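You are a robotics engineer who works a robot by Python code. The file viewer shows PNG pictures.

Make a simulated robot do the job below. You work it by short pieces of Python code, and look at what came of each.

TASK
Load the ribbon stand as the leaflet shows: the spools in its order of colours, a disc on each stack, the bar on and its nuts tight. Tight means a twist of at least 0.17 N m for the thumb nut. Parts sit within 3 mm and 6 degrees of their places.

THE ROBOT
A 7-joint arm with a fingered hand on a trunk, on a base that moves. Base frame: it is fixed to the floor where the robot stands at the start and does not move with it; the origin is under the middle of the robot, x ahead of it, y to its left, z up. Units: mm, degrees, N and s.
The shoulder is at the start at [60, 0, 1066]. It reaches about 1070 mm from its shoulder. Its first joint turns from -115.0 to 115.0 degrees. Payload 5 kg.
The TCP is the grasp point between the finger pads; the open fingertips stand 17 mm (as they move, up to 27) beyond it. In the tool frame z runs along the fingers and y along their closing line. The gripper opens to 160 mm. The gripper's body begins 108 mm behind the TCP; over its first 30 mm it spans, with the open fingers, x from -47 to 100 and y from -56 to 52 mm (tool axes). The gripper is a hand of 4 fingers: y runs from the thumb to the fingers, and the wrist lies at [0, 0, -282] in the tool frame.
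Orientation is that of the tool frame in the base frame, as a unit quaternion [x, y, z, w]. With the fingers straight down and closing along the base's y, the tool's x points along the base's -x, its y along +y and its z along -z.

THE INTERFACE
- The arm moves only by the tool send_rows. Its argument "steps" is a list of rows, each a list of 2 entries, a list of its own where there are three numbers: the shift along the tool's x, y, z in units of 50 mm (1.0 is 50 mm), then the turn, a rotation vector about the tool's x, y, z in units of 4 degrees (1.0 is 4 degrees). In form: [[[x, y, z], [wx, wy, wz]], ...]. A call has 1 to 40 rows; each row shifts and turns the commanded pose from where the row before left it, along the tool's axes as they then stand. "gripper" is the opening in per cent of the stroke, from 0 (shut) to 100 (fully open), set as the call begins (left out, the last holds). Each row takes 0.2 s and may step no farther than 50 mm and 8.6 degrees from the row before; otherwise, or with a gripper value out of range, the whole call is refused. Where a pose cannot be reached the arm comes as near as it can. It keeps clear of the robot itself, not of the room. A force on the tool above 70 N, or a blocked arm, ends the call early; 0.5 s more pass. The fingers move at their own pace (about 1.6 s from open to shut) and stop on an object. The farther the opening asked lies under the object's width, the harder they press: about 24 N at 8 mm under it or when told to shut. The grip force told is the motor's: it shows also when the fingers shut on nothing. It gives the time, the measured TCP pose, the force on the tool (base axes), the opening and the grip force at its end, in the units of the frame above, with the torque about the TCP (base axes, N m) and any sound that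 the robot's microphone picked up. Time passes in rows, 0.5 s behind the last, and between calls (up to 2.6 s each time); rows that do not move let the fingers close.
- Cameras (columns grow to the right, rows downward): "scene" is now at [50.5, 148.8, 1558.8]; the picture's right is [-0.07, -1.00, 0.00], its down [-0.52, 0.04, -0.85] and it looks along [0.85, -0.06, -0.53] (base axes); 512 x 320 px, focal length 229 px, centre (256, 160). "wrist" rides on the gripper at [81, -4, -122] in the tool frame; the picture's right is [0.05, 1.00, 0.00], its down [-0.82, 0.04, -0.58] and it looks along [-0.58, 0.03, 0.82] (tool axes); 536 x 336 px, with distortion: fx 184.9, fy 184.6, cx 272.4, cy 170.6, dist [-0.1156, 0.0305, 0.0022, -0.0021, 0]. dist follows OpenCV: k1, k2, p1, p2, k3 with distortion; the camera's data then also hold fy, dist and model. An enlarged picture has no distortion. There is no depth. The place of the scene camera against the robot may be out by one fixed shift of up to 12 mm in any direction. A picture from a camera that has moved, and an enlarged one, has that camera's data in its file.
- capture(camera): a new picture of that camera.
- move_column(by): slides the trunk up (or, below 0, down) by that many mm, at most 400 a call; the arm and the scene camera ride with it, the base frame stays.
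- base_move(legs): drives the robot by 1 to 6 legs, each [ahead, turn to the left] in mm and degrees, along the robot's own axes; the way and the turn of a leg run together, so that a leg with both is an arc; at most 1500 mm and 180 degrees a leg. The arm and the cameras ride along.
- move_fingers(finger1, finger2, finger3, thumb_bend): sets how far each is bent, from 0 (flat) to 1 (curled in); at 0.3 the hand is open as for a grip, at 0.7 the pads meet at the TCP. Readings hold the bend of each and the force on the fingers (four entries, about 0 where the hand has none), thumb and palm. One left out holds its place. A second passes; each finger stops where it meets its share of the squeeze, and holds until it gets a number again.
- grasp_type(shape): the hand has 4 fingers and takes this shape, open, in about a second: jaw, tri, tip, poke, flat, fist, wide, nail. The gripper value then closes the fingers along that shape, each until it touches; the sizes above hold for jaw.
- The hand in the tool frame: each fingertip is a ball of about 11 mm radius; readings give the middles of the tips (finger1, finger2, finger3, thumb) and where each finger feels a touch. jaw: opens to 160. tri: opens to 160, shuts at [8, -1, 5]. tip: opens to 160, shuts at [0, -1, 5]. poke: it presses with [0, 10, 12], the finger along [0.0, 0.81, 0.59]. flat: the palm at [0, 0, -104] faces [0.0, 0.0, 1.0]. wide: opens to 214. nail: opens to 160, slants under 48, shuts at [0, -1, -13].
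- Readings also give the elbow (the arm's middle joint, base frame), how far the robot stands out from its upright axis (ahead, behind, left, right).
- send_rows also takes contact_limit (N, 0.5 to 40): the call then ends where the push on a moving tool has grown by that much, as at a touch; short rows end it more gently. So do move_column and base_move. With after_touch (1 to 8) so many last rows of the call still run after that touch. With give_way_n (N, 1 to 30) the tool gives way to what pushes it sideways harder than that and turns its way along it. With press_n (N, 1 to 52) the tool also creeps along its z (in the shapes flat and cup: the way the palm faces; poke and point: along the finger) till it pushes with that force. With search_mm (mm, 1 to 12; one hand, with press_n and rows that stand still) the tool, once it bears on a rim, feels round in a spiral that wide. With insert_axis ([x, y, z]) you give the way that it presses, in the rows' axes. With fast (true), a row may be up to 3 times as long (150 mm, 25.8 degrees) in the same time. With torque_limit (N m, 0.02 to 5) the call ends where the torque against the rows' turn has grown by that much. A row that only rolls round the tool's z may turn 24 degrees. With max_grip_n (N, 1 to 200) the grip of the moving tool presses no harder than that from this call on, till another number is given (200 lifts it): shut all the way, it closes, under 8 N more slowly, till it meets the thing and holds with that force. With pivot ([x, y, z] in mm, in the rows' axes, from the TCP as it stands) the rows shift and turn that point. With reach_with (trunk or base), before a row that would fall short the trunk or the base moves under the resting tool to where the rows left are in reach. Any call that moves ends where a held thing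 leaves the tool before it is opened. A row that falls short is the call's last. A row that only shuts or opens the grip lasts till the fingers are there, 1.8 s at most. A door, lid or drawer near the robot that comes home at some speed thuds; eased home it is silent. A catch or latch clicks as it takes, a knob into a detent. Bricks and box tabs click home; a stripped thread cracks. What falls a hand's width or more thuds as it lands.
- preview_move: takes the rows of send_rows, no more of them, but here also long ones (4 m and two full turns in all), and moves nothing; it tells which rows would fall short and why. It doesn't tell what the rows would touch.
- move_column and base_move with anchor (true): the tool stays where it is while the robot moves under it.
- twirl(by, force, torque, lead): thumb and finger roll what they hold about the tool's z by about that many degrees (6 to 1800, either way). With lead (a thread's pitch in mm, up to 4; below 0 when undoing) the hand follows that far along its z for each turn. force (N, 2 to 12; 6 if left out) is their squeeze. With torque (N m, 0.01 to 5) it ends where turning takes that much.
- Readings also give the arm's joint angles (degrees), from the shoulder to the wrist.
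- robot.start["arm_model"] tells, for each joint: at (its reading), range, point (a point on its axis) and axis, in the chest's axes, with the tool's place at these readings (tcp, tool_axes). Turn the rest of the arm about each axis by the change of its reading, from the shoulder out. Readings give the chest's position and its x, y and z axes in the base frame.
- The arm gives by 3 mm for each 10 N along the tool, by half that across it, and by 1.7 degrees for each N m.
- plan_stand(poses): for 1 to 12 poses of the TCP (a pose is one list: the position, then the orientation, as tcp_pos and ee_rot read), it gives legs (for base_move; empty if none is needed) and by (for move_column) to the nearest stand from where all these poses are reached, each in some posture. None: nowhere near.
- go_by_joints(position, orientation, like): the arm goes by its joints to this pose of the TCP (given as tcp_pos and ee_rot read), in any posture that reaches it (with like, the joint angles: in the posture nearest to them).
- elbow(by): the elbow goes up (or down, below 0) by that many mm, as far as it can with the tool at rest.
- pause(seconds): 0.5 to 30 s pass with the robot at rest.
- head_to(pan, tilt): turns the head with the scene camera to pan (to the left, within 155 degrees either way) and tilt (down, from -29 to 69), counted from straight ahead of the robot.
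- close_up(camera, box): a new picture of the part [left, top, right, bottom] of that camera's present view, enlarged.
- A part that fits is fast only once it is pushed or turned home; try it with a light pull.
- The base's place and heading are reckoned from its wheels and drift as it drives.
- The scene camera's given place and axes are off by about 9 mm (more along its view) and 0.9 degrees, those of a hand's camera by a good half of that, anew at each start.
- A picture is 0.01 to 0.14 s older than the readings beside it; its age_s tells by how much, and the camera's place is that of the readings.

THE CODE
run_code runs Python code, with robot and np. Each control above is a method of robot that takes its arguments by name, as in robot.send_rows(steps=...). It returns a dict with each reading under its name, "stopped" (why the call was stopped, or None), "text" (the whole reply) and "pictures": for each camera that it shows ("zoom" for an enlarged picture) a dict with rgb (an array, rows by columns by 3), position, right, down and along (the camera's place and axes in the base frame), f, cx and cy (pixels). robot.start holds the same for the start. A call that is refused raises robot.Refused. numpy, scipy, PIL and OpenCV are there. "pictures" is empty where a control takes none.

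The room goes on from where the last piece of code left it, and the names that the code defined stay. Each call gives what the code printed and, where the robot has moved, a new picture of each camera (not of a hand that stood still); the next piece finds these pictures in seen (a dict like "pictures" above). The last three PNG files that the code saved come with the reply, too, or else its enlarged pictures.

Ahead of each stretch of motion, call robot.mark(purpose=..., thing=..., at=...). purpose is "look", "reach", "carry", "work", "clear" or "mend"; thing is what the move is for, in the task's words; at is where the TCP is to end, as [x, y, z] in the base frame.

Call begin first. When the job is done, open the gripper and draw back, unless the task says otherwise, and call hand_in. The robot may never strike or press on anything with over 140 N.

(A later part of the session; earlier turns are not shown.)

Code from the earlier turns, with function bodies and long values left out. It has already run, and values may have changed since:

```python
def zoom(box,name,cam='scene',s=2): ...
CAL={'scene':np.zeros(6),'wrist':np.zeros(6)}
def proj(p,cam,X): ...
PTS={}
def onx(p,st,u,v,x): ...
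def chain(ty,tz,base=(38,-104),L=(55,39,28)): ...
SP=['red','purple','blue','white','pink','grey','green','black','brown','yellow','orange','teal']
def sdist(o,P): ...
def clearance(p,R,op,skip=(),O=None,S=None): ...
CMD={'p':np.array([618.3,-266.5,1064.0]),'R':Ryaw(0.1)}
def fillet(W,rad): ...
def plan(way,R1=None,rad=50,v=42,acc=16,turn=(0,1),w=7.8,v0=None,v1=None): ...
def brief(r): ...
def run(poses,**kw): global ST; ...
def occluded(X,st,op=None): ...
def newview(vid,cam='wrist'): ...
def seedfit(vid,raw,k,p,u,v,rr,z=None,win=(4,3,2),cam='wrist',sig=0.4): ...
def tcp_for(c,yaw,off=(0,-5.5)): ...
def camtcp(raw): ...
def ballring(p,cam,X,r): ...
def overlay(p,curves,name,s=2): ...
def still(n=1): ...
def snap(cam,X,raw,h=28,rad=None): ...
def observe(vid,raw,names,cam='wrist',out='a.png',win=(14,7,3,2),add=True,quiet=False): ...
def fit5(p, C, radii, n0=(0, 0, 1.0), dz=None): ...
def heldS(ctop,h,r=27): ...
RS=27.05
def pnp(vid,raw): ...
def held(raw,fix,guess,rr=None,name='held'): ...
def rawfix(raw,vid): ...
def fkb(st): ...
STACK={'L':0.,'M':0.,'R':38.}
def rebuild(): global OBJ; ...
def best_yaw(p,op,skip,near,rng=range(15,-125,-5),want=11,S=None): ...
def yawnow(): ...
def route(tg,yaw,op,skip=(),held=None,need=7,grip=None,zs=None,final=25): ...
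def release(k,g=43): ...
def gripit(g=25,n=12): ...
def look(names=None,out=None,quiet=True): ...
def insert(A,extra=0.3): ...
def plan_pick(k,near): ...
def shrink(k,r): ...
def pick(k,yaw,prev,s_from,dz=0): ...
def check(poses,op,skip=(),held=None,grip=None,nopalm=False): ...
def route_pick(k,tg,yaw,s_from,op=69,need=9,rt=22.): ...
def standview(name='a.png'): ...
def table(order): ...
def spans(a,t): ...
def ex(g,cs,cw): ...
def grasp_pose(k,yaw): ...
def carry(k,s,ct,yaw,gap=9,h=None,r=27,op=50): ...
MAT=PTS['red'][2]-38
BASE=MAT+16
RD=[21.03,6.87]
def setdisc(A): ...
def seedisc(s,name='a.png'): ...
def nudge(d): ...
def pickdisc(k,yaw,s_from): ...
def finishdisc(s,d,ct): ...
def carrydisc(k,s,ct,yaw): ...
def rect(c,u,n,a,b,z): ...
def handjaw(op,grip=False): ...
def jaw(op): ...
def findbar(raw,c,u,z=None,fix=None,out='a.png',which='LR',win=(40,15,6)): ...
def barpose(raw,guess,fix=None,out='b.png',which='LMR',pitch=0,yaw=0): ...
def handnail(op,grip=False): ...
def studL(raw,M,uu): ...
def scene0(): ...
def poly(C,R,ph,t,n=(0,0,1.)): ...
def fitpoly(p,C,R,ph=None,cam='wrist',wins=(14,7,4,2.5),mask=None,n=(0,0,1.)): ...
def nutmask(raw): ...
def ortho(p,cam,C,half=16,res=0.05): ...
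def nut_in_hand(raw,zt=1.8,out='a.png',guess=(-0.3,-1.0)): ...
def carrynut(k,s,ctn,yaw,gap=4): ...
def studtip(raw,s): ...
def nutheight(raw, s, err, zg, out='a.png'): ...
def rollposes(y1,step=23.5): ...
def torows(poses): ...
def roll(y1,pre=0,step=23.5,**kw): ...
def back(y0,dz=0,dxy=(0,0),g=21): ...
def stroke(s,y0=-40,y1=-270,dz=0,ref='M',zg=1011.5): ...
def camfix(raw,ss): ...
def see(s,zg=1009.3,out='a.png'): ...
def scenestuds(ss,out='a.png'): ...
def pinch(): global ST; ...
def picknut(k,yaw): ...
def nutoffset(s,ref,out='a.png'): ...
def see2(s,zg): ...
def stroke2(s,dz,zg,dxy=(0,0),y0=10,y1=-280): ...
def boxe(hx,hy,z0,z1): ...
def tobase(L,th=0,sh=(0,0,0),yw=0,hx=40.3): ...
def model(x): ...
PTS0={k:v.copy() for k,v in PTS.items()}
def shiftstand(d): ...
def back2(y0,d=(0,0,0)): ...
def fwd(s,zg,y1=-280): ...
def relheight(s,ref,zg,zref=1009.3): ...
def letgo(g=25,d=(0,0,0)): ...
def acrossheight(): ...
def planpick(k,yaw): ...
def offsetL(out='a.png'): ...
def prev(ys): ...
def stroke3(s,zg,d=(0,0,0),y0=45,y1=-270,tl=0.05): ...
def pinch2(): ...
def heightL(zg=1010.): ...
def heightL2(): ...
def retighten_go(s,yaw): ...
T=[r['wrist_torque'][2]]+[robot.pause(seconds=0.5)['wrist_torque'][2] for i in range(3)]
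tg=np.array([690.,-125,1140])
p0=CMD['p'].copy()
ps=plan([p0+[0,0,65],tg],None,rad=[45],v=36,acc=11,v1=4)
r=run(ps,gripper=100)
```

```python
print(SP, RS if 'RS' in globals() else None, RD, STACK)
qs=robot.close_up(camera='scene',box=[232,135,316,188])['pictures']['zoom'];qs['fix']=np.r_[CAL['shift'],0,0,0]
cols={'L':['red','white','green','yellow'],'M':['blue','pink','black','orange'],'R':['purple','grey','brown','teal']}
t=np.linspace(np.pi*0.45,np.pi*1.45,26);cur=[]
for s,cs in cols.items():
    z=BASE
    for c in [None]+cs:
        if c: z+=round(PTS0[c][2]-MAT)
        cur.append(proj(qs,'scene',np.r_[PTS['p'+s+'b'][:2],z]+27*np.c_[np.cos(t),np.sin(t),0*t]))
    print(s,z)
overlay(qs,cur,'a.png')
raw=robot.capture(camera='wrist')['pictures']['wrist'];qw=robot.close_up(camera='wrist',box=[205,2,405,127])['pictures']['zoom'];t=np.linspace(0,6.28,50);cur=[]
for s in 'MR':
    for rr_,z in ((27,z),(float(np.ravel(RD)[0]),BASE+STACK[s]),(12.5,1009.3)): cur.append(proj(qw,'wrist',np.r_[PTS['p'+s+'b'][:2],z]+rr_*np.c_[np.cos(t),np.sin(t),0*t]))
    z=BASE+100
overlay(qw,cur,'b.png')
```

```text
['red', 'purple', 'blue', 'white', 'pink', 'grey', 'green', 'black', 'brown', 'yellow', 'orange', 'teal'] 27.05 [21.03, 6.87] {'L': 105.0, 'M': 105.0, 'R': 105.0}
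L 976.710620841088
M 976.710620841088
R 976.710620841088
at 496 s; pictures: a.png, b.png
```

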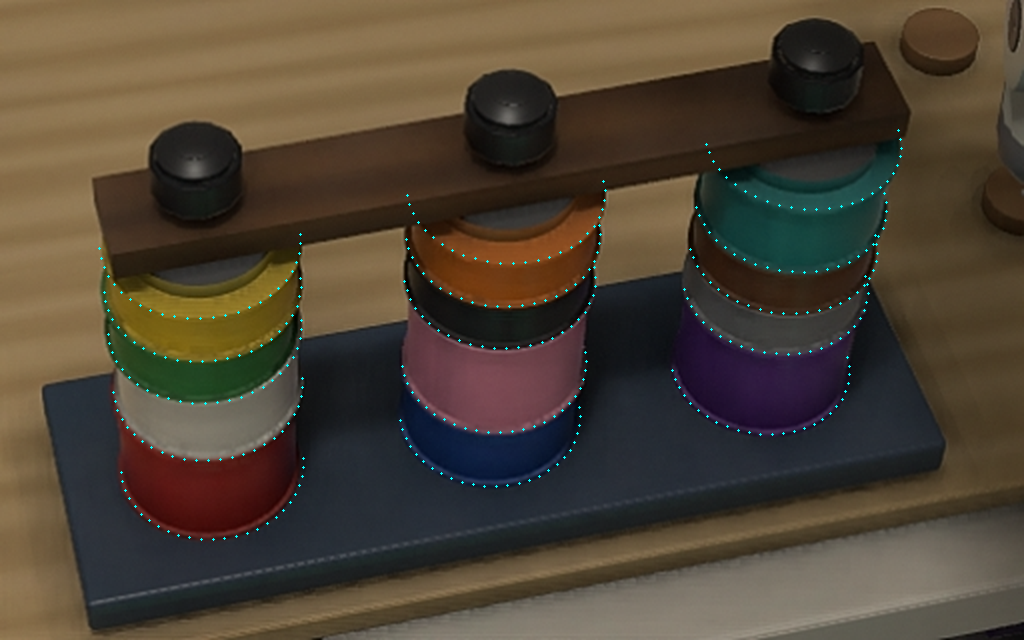

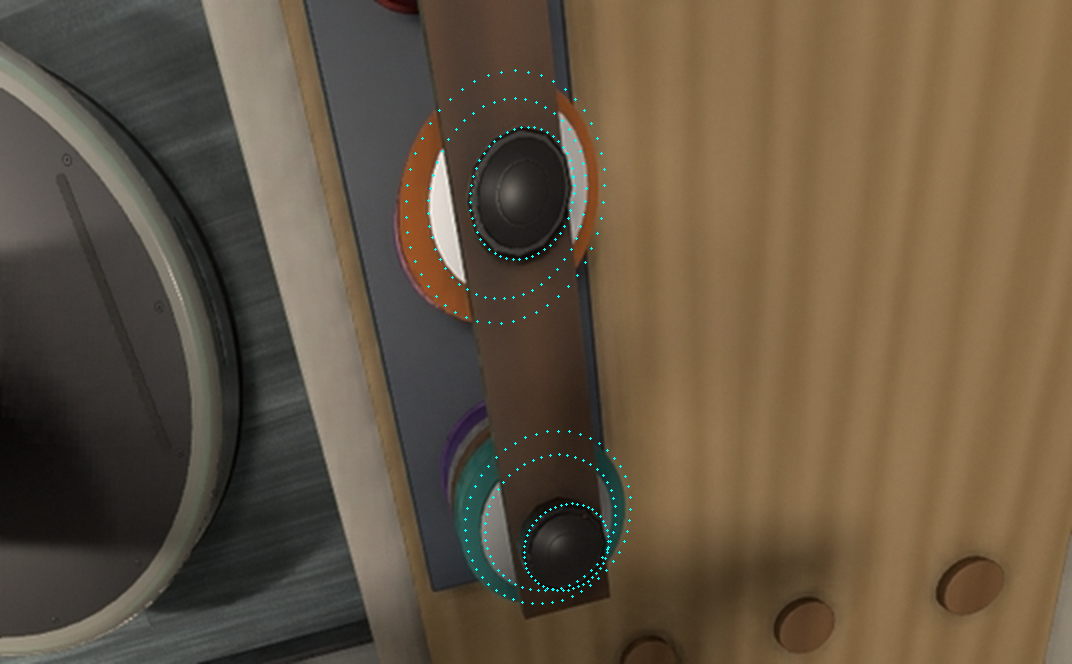

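Request:
hand_in()

```text
Handed in.
```

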